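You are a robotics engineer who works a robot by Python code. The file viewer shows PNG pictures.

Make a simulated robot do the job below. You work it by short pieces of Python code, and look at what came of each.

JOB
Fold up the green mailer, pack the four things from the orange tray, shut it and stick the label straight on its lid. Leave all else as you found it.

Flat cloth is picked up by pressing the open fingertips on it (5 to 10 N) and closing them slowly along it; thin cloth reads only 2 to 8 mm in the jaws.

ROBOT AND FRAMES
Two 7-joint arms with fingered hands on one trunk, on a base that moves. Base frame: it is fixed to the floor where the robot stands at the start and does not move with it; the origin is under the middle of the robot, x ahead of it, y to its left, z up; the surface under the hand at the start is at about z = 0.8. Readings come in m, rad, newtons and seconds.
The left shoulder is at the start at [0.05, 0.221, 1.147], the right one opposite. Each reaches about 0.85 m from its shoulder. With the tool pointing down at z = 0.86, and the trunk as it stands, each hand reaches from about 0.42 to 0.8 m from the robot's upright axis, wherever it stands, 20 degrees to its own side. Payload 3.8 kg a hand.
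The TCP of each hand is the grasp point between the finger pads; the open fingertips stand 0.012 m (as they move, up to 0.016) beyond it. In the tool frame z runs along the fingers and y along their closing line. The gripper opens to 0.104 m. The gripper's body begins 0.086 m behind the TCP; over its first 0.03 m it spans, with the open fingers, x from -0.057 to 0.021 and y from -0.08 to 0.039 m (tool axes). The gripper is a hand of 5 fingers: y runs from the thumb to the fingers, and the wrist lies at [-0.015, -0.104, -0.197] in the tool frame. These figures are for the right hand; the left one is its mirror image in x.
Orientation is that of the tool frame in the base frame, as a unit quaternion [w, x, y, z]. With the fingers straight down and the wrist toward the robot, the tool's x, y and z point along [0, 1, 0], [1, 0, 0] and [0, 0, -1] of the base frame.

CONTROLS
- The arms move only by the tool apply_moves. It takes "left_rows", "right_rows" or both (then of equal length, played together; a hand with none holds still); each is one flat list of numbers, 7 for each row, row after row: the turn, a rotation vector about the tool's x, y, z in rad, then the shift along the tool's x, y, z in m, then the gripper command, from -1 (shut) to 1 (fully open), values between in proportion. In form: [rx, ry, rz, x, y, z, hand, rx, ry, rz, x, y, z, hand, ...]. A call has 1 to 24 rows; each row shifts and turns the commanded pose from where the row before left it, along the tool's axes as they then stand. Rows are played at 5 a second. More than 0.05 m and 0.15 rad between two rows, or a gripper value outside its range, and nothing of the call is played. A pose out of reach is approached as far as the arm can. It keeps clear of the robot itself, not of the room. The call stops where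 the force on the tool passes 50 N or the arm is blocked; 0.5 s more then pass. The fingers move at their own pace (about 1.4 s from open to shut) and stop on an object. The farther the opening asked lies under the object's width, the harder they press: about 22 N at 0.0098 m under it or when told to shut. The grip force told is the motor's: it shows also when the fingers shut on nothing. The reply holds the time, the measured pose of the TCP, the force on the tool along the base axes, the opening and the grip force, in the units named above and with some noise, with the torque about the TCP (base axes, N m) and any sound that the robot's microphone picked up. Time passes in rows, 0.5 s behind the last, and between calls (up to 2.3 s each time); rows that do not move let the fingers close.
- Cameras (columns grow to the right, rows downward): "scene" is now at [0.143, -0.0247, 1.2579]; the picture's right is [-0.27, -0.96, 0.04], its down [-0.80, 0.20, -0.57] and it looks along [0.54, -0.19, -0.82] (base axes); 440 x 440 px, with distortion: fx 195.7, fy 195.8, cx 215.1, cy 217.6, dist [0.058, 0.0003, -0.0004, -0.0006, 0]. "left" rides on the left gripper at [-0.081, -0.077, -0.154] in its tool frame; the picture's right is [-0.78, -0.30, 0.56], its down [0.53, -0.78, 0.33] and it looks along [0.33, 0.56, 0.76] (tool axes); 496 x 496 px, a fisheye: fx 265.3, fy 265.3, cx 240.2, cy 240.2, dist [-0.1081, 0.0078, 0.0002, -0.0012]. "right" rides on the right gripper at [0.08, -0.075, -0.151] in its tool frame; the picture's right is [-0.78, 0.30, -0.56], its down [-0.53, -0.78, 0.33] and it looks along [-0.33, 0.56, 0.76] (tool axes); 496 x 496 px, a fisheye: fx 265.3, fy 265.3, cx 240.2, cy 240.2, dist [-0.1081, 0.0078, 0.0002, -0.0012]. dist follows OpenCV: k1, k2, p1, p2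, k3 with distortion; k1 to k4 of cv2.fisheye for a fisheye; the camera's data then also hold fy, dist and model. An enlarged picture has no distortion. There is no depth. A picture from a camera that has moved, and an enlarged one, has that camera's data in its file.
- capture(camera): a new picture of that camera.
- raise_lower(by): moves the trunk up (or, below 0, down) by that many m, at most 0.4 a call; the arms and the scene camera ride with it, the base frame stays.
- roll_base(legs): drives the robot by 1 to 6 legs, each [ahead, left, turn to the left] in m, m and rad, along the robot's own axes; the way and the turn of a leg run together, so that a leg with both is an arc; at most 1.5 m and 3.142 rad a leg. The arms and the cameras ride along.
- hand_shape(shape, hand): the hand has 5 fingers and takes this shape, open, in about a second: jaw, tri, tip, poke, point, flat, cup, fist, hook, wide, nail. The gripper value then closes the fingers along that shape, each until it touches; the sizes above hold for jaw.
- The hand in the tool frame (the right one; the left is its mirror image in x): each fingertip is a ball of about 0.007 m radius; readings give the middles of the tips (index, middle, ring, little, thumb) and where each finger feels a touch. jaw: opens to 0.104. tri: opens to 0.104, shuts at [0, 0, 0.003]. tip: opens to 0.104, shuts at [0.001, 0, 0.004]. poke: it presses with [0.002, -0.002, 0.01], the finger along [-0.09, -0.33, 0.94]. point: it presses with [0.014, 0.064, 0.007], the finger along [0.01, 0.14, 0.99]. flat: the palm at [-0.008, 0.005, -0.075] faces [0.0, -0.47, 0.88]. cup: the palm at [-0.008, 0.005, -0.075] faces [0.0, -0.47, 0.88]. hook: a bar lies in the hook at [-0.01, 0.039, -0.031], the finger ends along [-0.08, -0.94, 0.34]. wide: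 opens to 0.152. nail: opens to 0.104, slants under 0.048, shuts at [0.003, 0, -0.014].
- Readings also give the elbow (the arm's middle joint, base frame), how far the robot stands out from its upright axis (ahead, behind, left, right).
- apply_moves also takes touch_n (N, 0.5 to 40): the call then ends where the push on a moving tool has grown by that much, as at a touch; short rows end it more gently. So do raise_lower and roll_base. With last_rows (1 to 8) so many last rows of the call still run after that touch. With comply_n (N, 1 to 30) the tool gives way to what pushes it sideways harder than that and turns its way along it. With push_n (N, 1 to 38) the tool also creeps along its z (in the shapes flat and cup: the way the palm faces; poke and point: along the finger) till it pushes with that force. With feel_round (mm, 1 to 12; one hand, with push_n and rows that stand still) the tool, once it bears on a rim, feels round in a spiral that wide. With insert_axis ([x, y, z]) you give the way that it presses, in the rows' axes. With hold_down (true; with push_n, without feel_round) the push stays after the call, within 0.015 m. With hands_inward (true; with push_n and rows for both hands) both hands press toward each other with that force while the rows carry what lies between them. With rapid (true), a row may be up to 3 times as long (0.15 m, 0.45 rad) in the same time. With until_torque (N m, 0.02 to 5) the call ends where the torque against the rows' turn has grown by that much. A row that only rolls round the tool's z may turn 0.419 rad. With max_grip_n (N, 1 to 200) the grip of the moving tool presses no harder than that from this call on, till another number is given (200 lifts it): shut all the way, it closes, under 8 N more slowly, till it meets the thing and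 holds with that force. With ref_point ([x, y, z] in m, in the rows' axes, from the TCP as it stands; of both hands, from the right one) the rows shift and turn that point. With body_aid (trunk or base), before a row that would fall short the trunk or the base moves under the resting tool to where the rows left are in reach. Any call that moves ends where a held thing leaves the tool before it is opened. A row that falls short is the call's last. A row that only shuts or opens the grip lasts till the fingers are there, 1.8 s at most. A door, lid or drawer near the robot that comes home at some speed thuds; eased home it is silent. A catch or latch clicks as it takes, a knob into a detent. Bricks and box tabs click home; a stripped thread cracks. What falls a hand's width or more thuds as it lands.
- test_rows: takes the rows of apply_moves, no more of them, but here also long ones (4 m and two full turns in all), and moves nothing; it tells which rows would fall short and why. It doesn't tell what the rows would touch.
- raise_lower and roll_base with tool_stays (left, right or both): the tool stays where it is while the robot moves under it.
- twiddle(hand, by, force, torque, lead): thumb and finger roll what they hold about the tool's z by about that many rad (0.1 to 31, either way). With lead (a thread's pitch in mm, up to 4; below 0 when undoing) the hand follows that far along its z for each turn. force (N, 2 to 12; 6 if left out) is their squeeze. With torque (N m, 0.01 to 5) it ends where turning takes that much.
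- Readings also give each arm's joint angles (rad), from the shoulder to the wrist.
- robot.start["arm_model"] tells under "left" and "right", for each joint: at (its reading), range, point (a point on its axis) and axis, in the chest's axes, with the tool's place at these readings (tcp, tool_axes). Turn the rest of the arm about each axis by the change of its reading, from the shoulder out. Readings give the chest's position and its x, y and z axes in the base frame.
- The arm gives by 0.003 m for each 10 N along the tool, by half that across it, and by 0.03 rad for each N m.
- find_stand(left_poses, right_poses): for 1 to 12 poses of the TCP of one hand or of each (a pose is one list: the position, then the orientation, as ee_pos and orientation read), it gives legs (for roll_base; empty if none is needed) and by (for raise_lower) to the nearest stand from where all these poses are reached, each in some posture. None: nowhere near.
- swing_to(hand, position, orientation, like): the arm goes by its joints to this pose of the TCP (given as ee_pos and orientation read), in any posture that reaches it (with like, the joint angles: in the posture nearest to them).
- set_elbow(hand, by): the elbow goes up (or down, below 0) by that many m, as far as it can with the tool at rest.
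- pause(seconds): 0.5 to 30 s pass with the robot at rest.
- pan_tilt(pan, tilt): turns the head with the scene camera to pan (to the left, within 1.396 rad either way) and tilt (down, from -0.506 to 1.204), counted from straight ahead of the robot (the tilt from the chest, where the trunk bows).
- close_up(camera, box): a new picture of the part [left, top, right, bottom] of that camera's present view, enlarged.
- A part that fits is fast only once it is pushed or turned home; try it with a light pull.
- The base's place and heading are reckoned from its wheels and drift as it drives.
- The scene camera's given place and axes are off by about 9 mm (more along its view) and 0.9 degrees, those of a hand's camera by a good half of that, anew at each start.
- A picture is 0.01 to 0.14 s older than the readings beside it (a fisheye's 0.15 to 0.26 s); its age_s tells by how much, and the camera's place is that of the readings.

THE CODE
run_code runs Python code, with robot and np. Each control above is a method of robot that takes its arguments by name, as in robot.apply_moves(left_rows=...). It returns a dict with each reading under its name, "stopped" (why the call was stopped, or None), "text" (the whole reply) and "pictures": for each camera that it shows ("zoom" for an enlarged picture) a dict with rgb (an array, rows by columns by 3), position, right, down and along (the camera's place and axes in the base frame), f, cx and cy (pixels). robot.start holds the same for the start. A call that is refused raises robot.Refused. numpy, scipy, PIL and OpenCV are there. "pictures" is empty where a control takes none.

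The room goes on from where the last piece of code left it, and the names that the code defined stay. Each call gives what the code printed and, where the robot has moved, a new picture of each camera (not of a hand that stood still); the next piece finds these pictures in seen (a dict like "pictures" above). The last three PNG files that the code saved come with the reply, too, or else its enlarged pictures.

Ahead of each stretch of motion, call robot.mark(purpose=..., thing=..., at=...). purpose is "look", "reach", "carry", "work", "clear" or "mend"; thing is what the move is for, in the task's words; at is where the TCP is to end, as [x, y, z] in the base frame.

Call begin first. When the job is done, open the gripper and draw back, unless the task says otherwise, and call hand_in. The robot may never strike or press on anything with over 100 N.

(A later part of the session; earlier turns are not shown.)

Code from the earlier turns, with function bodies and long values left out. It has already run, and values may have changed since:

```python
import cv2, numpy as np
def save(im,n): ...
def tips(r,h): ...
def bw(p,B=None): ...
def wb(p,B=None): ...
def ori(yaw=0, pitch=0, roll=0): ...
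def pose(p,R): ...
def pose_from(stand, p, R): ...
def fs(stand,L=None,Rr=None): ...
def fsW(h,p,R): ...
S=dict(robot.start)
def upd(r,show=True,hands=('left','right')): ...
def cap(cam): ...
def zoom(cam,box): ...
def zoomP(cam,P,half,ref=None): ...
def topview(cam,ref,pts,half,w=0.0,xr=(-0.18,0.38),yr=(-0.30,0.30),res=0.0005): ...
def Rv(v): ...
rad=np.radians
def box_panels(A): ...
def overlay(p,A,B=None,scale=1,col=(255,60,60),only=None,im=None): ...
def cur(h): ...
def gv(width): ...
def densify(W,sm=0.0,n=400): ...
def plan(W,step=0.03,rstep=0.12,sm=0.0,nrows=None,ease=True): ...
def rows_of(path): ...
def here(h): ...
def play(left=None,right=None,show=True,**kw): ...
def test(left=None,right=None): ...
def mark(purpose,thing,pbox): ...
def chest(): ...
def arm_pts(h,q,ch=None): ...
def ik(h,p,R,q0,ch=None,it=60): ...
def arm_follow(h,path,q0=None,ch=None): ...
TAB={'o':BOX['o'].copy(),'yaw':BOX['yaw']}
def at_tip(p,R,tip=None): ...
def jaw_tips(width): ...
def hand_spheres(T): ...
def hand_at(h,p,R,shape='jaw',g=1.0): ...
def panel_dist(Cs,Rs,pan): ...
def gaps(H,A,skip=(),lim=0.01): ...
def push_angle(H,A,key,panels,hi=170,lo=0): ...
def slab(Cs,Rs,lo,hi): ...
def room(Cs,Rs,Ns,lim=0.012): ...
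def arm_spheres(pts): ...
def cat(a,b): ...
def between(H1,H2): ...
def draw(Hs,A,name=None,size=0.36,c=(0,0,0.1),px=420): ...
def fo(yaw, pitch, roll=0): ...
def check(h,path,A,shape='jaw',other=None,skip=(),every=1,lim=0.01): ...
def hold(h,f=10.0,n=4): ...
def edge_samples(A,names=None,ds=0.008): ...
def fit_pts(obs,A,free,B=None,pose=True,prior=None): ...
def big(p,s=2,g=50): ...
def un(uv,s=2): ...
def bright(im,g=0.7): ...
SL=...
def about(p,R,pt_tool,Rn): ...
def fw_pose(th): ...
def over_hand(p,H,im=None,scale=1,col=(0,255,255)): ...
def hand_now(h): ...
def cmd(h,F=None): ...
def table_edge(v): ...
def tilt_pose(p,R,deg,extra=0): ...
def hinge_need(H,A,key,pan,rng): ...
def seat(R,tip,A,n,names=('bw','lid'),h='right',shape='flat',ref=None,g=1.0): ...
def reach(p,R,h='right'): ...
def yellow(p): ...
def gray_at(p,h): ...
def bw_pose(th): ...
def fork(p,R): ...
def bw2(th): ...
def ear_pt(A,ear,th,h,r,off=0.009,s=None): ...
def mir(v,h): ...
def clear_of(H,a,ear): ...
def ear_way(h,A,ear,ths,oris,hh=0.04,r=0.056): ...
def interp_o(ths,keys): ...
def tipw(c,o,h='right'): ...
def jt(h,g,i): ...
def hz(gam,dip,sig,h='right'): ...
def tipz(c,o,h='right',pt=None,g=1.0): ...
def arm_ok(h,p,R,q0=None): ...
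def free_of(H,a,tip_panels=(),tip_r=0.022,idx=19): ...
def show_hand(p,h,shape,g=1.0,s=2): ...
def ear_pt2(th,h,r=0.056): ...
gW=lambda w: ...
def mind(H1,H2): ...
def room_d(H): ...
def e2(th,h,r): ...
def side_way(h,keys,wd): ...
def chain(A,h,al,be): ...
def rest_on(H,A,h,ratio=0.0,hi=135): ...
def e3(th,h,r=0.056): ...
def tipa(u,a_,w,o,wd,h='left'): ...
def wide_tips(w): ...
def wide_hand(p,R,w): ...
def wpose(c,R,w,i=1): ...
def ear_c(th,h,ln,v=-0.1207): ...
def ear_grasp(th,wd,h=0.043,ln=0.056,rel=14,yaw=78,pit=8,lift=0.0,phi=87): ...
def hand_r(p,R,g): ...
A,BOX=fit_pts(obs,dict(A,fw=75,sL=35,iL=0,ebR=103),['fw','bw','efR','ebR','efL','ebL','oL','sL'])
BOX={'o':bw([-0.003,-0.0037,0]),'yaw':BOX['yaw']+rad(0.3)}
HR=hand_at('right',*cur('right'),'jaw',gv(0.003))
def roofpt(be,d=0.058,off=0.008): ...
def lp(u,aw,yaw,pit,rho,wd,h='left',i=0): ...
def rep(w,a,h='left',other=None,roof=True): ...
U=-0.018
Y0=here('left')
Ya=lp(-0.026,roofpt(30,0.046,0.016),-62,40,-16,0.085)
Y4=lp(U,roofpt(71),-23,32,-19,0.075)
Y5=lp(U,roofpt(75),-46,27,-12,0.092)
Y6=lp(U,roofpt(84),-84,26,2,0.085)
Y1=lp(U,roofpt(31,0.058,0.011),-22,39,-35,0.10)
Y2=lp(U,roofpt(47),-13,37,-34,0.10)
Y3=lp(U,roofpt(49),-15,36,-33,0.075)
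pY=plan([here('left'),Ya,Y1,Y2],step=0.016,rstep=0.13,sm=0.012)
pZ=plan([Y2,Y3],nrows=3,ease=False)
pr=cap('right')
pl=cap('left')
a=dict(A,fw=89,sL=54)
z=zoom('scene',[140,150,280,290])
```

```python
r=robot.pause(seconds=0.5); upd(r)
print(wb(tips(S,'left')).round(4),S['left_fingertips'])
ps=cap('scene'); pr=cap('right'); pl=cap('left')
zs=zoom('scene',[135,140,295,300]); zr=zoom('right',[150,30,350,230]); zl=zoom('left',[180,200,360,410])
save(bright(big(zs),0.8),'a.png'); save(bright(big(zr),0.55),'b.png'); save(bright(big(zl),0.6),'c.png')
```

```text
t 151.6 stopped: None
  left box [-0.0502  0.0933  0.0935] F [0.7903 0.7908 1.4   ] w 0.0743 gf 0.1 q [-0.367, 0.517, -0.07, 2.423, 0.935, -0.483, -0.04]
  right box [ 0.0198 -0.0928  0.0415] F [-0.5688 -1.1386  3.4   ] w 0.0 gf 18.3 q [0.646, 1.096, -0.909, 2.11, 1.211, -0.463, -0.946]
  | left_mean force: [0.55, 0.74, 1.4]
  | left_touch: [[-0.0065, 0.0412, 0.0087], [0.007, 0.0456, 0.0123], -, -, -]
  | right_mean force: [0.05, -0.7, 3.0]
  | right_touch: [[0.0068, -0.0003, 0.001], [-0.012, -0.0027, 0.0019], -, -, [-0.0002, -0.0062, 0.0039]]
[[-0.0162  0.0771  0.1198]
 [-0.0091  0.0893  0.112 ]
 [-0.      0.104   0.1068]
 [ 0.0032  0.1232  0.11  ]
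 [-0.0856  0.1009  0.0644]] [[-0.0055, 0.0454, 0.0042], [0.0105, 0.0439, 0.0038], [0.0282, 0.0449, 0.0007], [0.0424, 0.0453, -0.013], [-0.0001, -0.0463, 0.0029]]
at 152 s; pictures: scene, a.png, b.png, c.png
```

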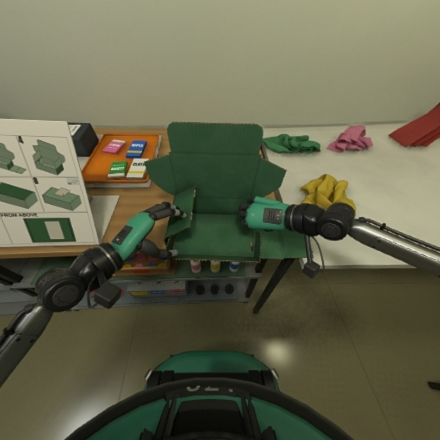

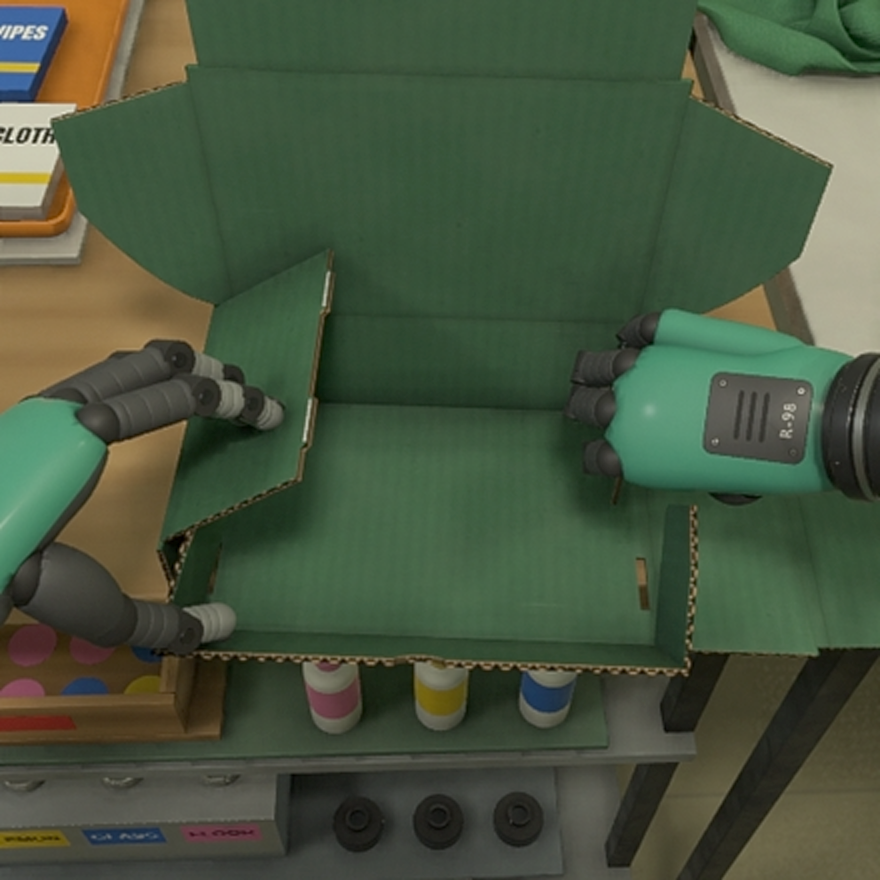

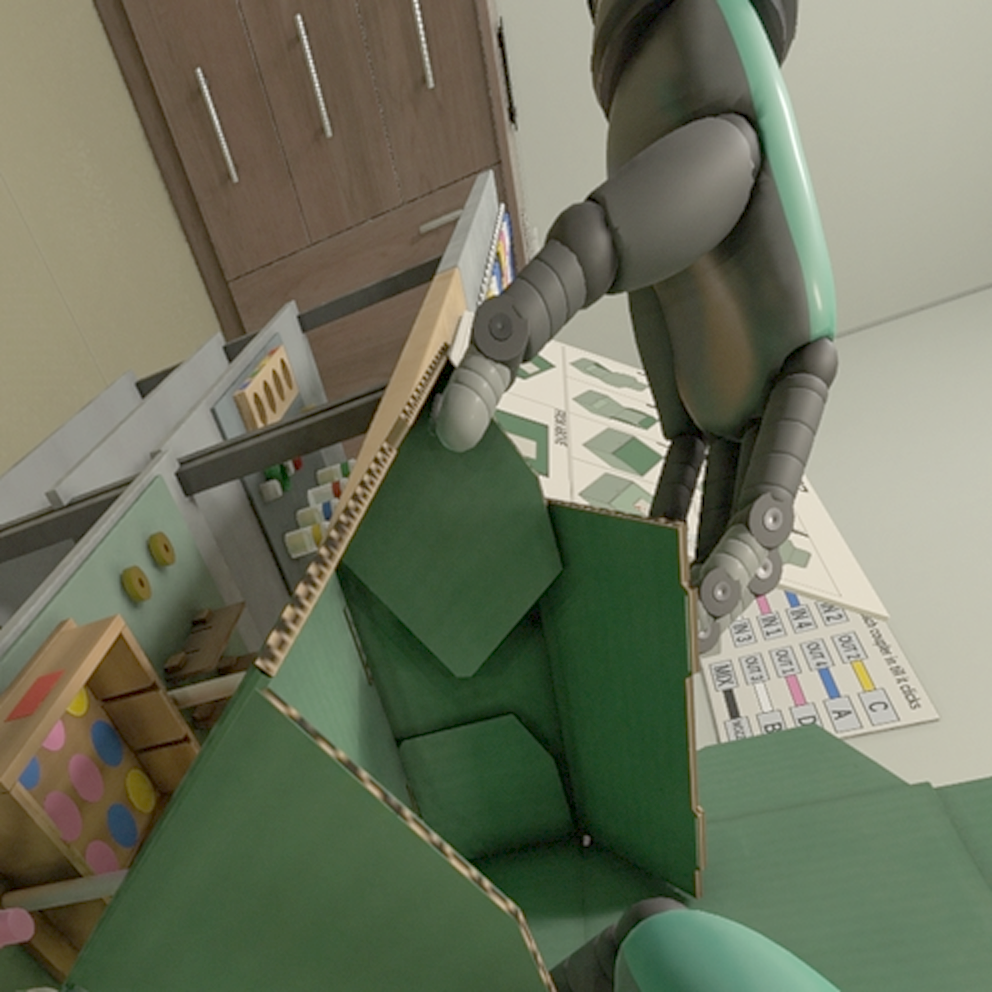

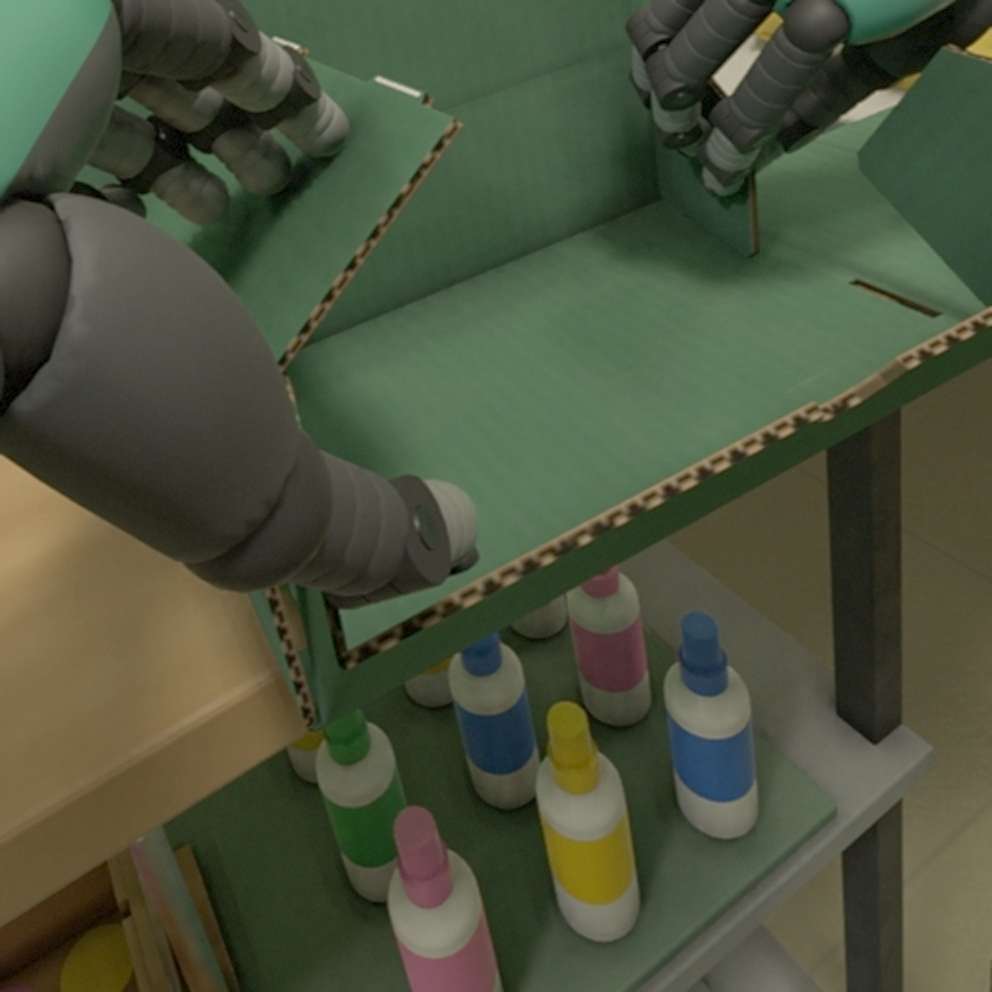

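```python
oS=[(zs,un((641,559)),'base',SL['R2a']),(zs,un((646,609)),'base',SL['R2b']),(zs,un((220,543)),'base',SL['L2a']),(zs,un((817,654)),'oR',(-0.076,-0.1925)),(zs,un((688,672)),'fw',(-0.1495,-0.1135),0.001),(zs,un((171,654)),'fw',(-0.1495,0.1135),0.001),
    (zs,un((301,478)),'iL',(-0.069,0.2718),0.001),(zs,un((331,250)),'iL',(0.069,0.2718),0.001),(zs,un((160,548)),'oL',(-0.076,0.1925),0.002),(zs,un((187,66)),'lid',(0.2965,0.1058)),(zs,un((692,81)),'lid',(0.2965,-0.1058)),
    (zs,un((54,122)),'wL',(0.2652,0.1715)),(zs,un((831,167)),'wR',(0.2652,-0.1715)),(zs,un((694,507)),'efR',(-0.1322,-0.183),0.001)]
aS,BS=fit_pts(oS,dict(A,fw=52,sL=47),['fw','oL','sL','bw','lid','wR','efR'])
oL=[(zl,un((853,283)),'base',SL['R2a']),(zl,un((938,315)),'base',SL['R2b']),(zl,un((458,124)),'iL',(-0.069,0.2718),0.001),(zl,un((346,664)),'fw',(-0.1495,0.1135),0.001),(zl,un((311,731)),'oL',(-0.076,0.1175),0.002),(zl,un((283,366)),'oL',(-0.076,0.1925),0.001),(zl,un((659,199)),'base',(0.0755,-0.1135)),
    (pl,un((308,277)),'lid',(0.2965,0.1058)),(pl,un((613,228)),'lid',(0.2965,-0.1058))]
aL,BL=fit_pts(oL[:5]+oL[6:],aS,['fw','sL','lid'])
oR=[(zr,un((263,670)),'fw',(-0.1495,-0.1135),0.001),(zr,un((563,567)),'efL',(-0.1322,0.183)),(zr,un((463,676)),'efL',(-0.0835,0.183)),(zr,un((512,715)),'ebL',(0.1322,0.183)),(zr,un((684,523)),'iL',(-0.069,0.2718),0.001),(zr,un((698,897)),'iL',(0.069,0.2718),0.001),(zr,un((516,908)),'efR',(-0.145,-0.159),0.001),(zr,un((446,343)),'fw',(-0.1495,0.1135),0.001),(zr,un((344,608)),'base',SL['L2b']),(zr,un((372,683)),'base',SL['L2a'])]
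aR,BR=fit_pts(oR,aS,['fw','sL','efL','ebL','efR'])
```

```text
fit [ 9.8  3.4 -4.8] {'fw': 54.9, 'oL': 90.7, 'sL': 53.0, 'bw': 86.0, 'lid': 7.0, 'wR': 12.9, 'efR': 86.3} res mm [0.9 0.5 0.6 0.8 0.6 6.5 0.7 0.5 0.9 0.6 0.6 0.2 0.2 0.5]
fit [11.   2.7 -5. ] {'fw': 55.6, 'sL': 52.8, 'lid': 7.5} res mm [0.6 0.2 0.2 0.3 0.5 0.8 2.2 0.7]
fit [15.5 10.9 -5.2] {'fw': 55.8, 'sL': 50.3, 'efL': 102.6, 'ebL': 81.3, 'efR': 85.5} res mm [0.6 4.1 1.2 5.4 1.  3.2 2.6 3.1 1.1 1.7]
at 152 s; pictures: none, as the robot has not moved
```

```python
BOX={'o':bw([0.0105,0.003,0]),'yaw':BOX['yaw']+rad(-4.9)}
A.update(fw=55.3,bw=86,lid=7,oL=90.7,sL=53,efL=102,ebL=88,efR=86,ebR=104)
HR=hand_at('right',*cur('right'),'jaw',gv(0.003))
print('L tips',wb(tips(S,'left')).round(4),'\nR tips',wb(tips(S,'right')).round(4),'\nshoulder',arm_pts('left',S['left_joint angles'])[2][1].round(3))
print(wb(BOX['o'],TAB),np.degrees(BOX['yaw']-TAB['yaw']),[round(table_edge(v),3) for v in (-0.2,-0.12,0,0.12)])
def rep2(w,a,h='left'):
    n='L' if h=='left' else 'R'; H=hand_at(h,w[0],w[1],'jaw',w[2]); T=w[0]+np.array([mir(t,h) for t in jaw_tips((w[2]+1)*0.052)])@w[1].T
    s=push_angle(H,dict(a),'s'+n,['s'+n,'i'+n],hi=110,lo=20)
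    print(w[0].round(3),'idx',T[0].round(3),'thumb',T[4].round(3),'roof',s[0],s[2],gaps(H,a,skip=('s'+n,'i'+n),lim=0.015),room(*H,lim=0.025),round(reach(w[0],w[1],h),3))
rep2(here('left'),A)
U=-0.03
Z1=lp(U,roofpt(49,0.06),-11,20,-36,0.078)
Z2=lp(U,roofpt(48,0.06),-7,21,-42,0.104)
Z3=lp(U,roofpt(47,0.06),-6,36,-42,0.104)
for w in (Z1,Z2,Z3): rep2(w,A)
test(left=plan([here('left'),Z1,Z2,Z3],step=0.012))
```

```text
L tips [[-0.0329  0.0716  0.1198]
 [-0.0269  0.0843  0.112 ]
 [-0.0191  0.0997  0.1068]
 [-0.0176  0.1191  0.11  ]
 [-0.1041  0.0893  0.0644]] 
R tips [[ 0.0139 -0.0904  0.0358]
 [ 0.0285 -0.093   0.0461]
 [ 0.0381 -0.0921  0.0594]
 [ 0.0441 -0.1008  0.0769]
 [ 0.0179 -0.1042  0.037 ]] 
shoulder [-0.422  0.211  0.346]
[-0.0689 -0.0277  0.    ] -2.152372199011523 [np.float64(-0.035), np.float64(-0.04), np.float64(-0.049), np.float64(-0.057)]
[-0.068  0.085  0.093] idx [-0.034  0.072  0.12 ] thumb [-0.104  0.09   0.065] roof 55.0 middle ['fw:thumb 3.6', 'efL:thumb 10.0'] [] 0.276
[-0.071  0.091  0.104] idx [-0.03   0.076  0.12 ] thumb [-0.114  0.098  0.086] roof 54.0 middle [] [] 0.269
[-0.083  0.09   0.098] idx [-0.03   0.077  0.121] thumb [-0.138  0.095  0.075] roof 54.0 middle [] [] 0.267
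[-0.076  0.089  0.086] idx [-0.03   0.078  0.122] thumb [-0.123  0.093  0.049] roof 51.0 middle ['fw:thumb 2.5', 'efL:thumb 9.1'] [] 0.292
TEST 7 rows: every row is in reach
left fingertips at the last pose, as now bent (base frame): [[0.389, -0.064, 0.913], [0.401, -0.057, 0.904], [0.413, -0.046, 0.897], [0.422, -0.029, 0.897], [0.329, -0.025, 0.857]]
at 152 s; pictures: scene
```

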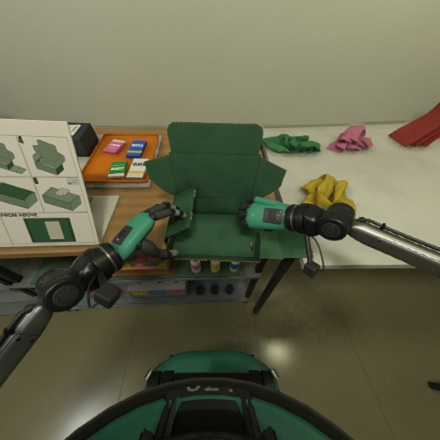

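```python
hp=np.array([0.0755,-0.11,-0.001]); p0,R0_,_=here('right')
Q=Rv([0,-rad(6),0]); p1_=hp+Q@(p0-hp); W=[(p0,R0_,-1.0),(p1_,Q@R0_,-1.0),(p1_+np.array([-0.001,0,-0.006]),Q@R0_,-1.0)]
pa=plan(W,nrows=4,ease=False)
mark('mend','back wall of the green mailer',W[-1][0])
r=play(right=pa+[pa[-1]]*3,max_grip_n=25)
print(wb(tips(S,'right')).round(4))
ps=cap('scene'); pr=cap('right'); pl=cap('left')
a=dict(A,bw=91.5,lid=1)
save(bright(overlay(pl,a,scale=2)),'b.png'); z=zoom('scene',[140,150,280,290]); save(overlay(z,a),'c.png')
```

```text
t 153.4 stopped: None
  left box [-0.0691  0.0844  0.0937] F [-0.0292  1.0766  1.    ] w 0.0741 gf 0.0 q [-0.367, 0.517, -0.07, 2.423, 0.935, -0.483, -0.04]
  right box [ 0.0141 -0.0944  0.0367] F [ 4.5444 -0.4341 16.7   ] w 0.0 gf 22.0 q [0.552, 1.107, -0.892, 2.14, 1.025, -0.346, -0.906]
  | left_mean force: [0.16, 1.57, 1.14]
  | left_touch: [[-0.0072, 0.0422, 0.0104], [0.0075, 0.0457, 0.012], -, -, -]
  | right_mean force: [2.86, -3.23, 16.39]
  | right_touch: [[0.0031, 0.0014, 0.0017], [-0.0125, -0.0015, 0.0031], [-0.027, 0.0001, -0.0012], [-0.0409, 0.0001, -0.009], [-0.0046, -0.0029, 0.0033]]
  | right joints allow a turn about the tool's z of: [1.222, -4.014]
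  err right [1.8277 0.3193 7.5027] mm 1.0 deg
[[ 0.0145 -0.0887  0.0342]
 [ 0.0255 -0.0917  0.0433]
 [ 0.0339 -0.0923  0.0559]
 [ 0.0378 -0.1005  0.075 ]
 [ 0.0181 -0.1023  0.0367]]
at 154 s; pictures: scene, right, b.png, c.png
```

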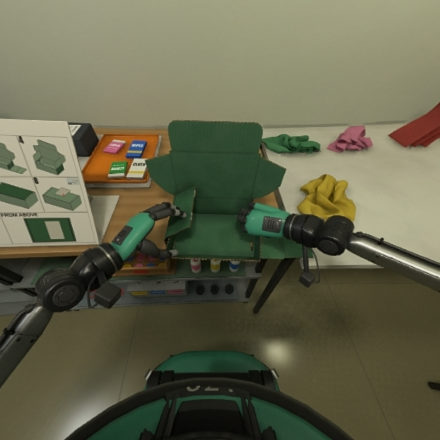

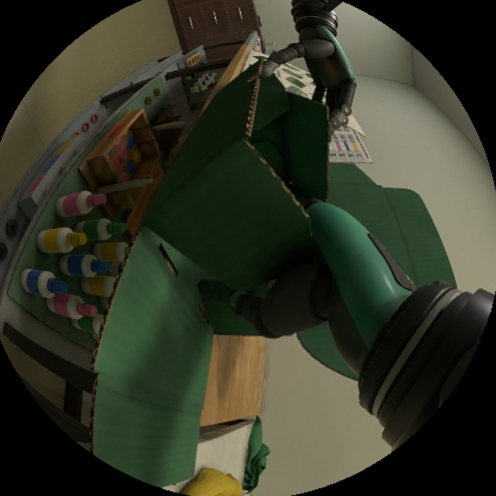

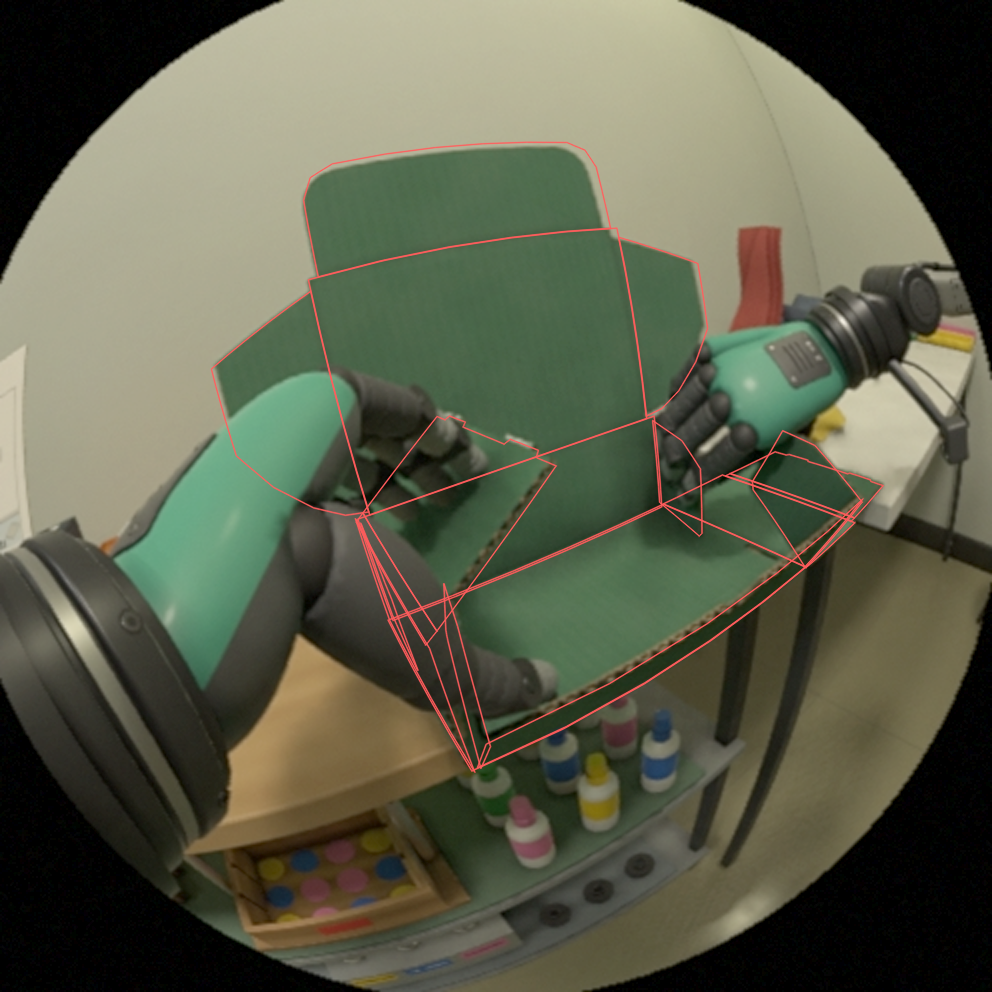

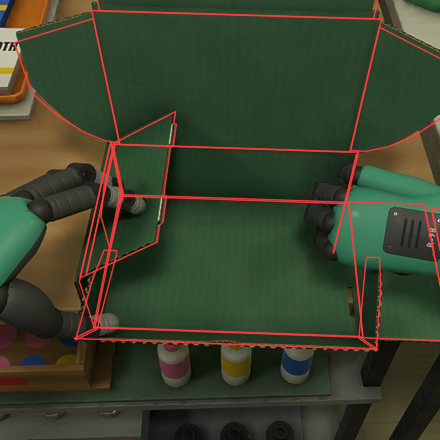

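```python
A.update(bw=91.5,lid=-0.5,fw=56)
def hand_read(h):
    p,R=cur(h); T=np.array(S[h+'_fingertips'])*([1,1,1] if h=='right' else [-1,1,1]); Cs,Rs,Ns=hand_spheres(T)
    return (Cs*([1,1,1] if h=='right' else [-1,1,1]))@R.T+p,Rs,Ns
HR=hand_read('right')
for f in (56,65,75,82,89): print(f,gaps(HR,dict(A,fw=f),skip=('ebR',),lim=0.02))
U=-0.034
Z1=lp(U,roofpt(48,0.06),-11,20,-39,0.078)
Z2=lp(U,roofpt(46,0.06),-7,21,-46,0.104)
Z3=lp(U,roofpt(46,0.06),-6,34,-43,0.104)
pz=plan([here('left'),Z1,Z2,Z3],step=0.012,rstep=0.1,sm=0.004)
for w in pz: rep2(w,A)
r=test(left=pz)
```

```text
56 ['efR:palm -2.7']
65 ['efR:thumb -0.4']
75 ['efR:thumb -0.7']
82 ['efR:thumb -2.7']
89 ['fw:palm 17.1', 'efR:thumb -4.9']
[-0.069  0.084  0.094] idx [-0.035  0.071  0.12 ] thumb [-0.105  0.089  0.065] roof 55.0 middle ['fw:thumb 2.6', 'efL:thumb 11.0'] [] 0.277
[-0.07   0.085  0.095] idx [-0.035  0.072  0.121] thumb [-0.107  0.091  0.069] roof 55.0 middle ['fw:thumb 4.4', 'efL:thumb 11.3'] [] 0.275
[-0.072  0.088  0.099] idx [-0.034  0.074  0.121] thumb [-0.111  0.093  0.075] roof 54.0 middle ['fw:thumb 7.8', 'efL:thumb 12.4'] [] 0.273
[-0.073  0.09   0.102] idx [-0.034  0.076  0.121] thumb [-0.115  0.096  0.082] roof 54.0 middle ['fw:thumb 13.6'] [] 0.273
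[-0.078  0.091  0.103] idx [-0.034  0.077  0.121] thumb [-0.123  0.098  0.084] roof 54.0 middle [] [] 0.275
[-0.087  0.091  0.099] idx [-0.034  0.078  0.122] thumb [-0.142  0.097  0.076] roof 53.0 middle [] [] 0.276
[-0.085  0.091  0.095] idx [-0.034  0.078  0.123] thumb [-0.138  0.095  0.067] roof 52.0 middle ['fw:thumb 14.0'] [] 0.28
[-0.082  0.09   0.09 ] idx [-0.034  0.078  0.123] thumb [-0.132  0.094  0.058] roof 50.0 middle ['fw:thumb 7.9'] [] 0.285
[-0.081  0.09   0.088] idx [-0.034  0.078  0.122] thumb [-0.13   0.094  0.053] roof 50.0 middle ['fw:thumb 6.7', 'efL:thumb 14.8'] [] 0.289
TEST 8 rows: every row is in reach
left fingertips at the last pose, as now bent (base frame): [[0.386, -0.062, 0.914], [0.398, -0.054, 0.904], [0.41, -0.043, 0.897], [0.419, -0.027, 0.897], [0.325, -0.022, 0.86]]
at 154 s; pictures: scene
```

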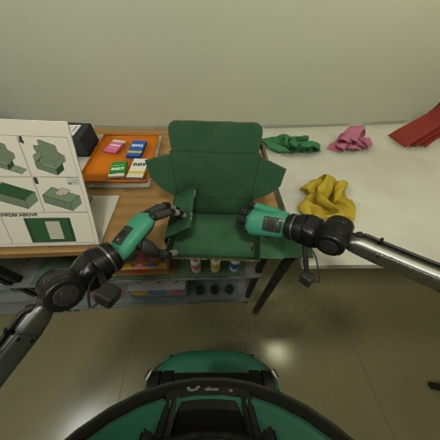

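```python
import inspect
import PIL.Image as Im
ps={c:cap(c) for c in ('scene','left','right')}
z=zoomP('scene',bw([-0.02,0,0.04]),75,ps['scene'])
save(z['rgb'] if False else z,'a.png') if False else None
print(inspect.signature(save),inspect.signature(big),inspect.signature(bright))
Im.fromarray(z['rgb']).save('a.png')
Im.fromarray(ps['left']['rgb']).resize((992,992),Im.BICUBIC).save('b.png')
Im.fromarray(ps['right']['rgb']).resize((992,992),Im.BICUBIC).save('c.png')
for w in pz: print(w[0].round(3),round((w[2]+1)*0.052,3),(w[0]+np.array([mir(t,'left') for t in jaw_tips((w[2]+1)*0.052)])@w[1].T)[[0,4]].round(3).tolist())
print(S['text'])
```

```text
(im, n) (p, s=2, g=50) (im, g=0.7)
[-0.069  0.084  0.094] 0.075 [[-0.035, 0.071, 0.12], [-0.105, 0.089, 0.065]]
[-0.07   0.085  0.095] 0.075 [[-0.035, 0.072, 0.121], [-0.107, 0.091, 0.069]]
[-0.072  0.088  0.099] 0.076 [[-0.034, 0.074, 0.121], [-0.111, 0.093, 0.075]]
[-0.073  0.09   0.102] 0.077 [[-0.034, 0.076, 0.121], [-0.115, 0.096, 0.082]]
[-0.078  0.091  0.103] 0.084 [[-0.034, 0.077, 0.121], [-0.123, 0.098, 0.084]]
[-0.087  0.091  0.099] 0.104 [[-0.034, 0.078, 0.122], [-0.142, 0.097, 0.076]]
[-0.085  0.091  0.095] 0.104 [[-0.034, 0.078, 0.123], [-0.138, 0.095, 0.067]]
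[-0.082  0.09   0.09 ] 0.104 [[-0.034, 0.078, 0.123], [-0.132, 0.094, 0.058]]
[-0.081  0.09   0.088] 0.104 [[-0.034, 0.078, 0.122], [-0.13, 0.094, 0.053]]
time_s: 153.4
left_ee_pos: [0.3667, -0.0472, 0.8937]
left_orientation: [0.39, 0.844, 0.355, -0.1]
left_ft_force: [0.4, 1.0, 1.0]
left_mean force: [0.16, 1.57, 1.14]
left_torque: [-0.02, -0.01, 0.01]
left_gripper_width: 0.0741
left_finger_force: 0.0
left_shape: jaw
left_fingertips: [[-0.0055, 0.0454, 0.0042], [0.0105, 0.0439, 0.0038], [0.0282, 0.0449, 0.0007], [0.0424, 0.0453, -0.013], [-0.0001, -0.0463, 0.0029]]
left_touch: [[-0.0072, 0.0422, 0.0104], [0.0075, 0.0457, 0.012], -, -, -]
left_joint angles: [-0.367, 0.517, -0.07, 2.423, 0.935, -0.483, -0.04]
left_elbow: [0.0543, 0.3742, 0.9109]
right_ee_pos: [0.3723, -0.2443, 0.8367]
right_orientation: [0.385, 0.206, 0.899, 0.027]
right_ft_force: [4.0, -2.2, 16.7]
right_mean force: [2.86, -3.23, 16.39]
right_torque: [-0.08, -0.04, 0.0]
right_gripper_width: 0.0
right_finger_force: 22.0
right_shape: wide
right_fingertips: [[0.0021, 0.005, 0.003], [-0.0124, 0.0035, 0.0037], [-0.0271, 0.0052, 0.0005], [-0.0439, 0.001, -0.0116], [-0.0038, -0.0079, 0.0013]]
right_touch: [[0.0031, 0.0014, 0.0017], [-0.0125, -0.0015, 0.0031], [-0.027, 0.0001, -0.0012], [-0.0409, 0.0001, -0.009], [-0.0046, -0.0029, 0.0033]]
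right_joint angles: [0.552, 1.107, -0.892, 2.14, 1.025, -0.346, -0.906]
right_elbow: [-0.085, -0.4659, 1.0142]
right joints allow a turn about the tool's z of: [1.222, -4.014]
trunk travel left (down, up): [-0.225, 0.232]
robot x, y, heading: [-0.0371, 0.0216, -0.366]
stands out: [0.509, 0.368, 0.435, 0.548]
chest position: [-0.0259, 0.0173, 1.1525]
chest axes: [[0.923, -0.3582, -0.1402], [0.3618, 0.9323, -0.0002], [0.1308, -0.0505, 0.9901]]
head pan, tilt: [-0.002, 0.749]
at 154 s; pictures: a.png, b.png, c.png
```

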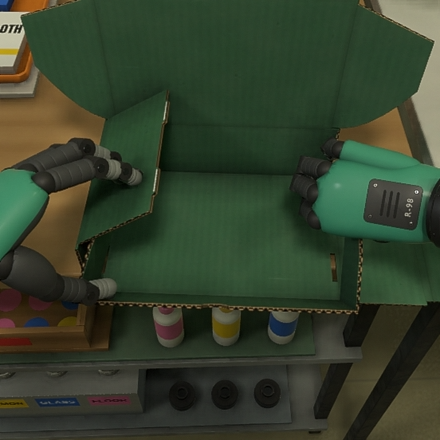

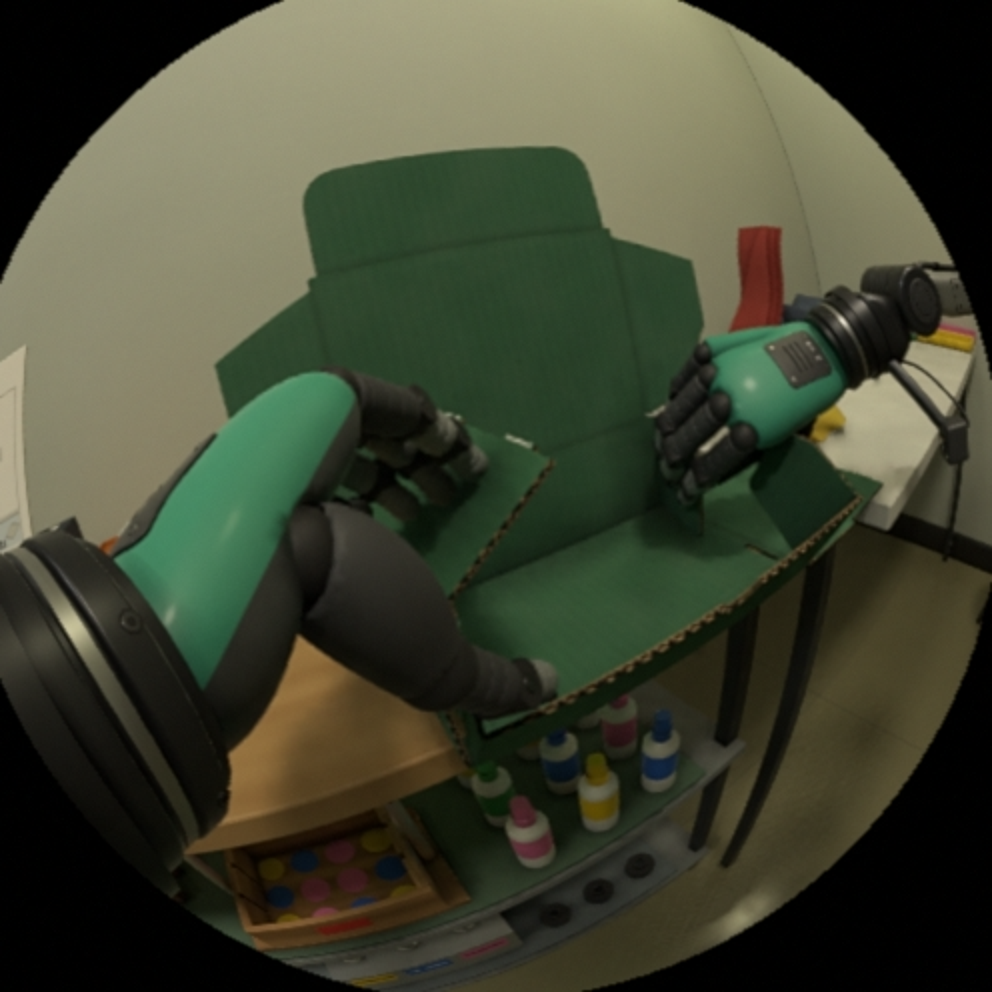

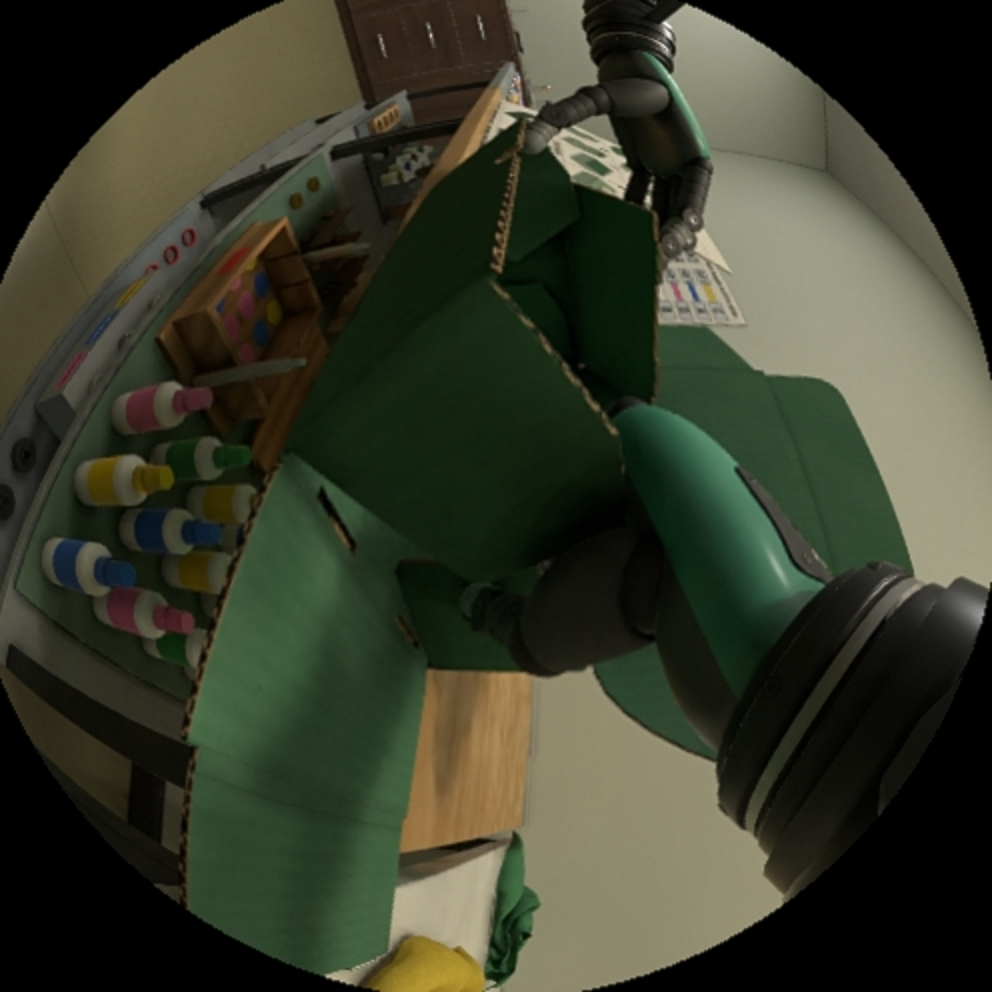

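```python
mark('mend','green mailer',pz[-1][0])
r=play(left=pz)
T=np.array([wb(t) for t in tips(S,'left')]); print(T.round(3))
```

```text
t 155.5 stopped: None
  left box [-0.0804  0.09    0.0885] F [0.3923 0.6051 0.5   ] w 0.0989 gf 0.0 q [-0.426, 0.525, -0.021, 2.377, 1.279, -0.443, -0.244]
  right box [ 0.0142 -0.0946  0.0364] F [ 3.3926 -1.8028 15.2   ] w 0.0006 gf 21.9 q [0.55, 1.105, -0.894, 2.136, 1.023, -0.344, -0.908]
  | left_touch: [[-0.0065, 0.0565, 0.0089], -, -, -, -]
  | right_touch: [[0.0025, 0.001, 0.0021], [-0.0103, 0.0006, 0.0034], [-0.0272, -0.0004, -0.0022], [-0.0414, -0.0006, -0.0096], [-0.0038, -0.0042, 0.0031]]
  | left joints allow a turn about the tool's z of: [3.491, -0.349]
  err left [0.5348 0.1554 0.6316] mm 0.5 deg
[[-0.034  0.078  0.123]
 [-0.025  0.089  0.114]
 [-0.019  0.104  0.107]
 [-0.023  0.127  0.105]
 [-0.13   0.094  0.054]]
at 156 s; pictures: scene, left
```

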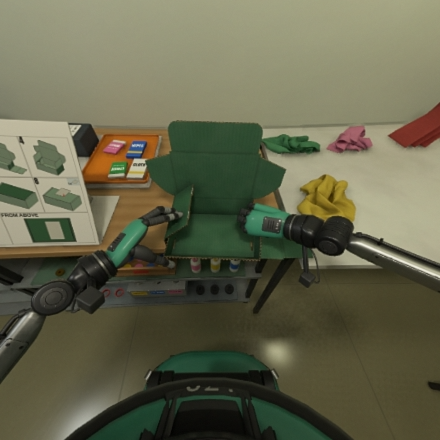

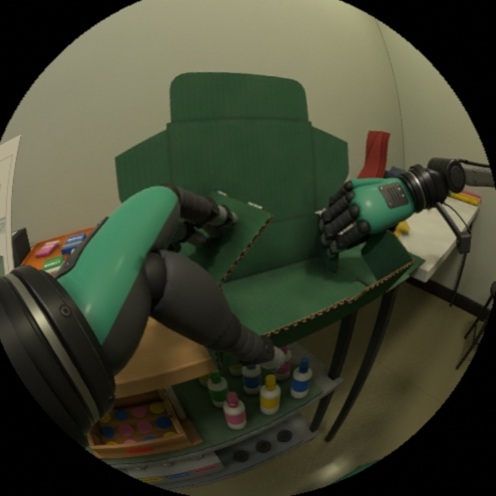

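```python
ps={c:cap(c) for c in ('scene','left','right')}
z=zoomP('scene',bw([-0.04,0.03,0.04]),60,ps['scene'])
def ov(p,A,s=2,only=None):
    return overlay(p,A,scale=s,only=only)
o1=ov(z,A,2); o2=ov(ps['left'],A,2); o3=ov(ps['right'],A,2)
print(type(o1))
save(o1,'a.png'); save(o2,'b.png'); save(o3,'c.png')
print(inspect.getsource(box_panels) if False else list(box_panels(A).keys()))
```

```text
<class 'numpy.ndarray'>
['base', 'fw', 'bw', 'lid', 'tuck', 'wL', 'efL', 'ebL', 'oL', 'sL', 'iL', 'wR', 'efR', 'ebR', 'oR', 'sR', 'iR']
at 156 s; pictures: a.png, b.png, c.png
```

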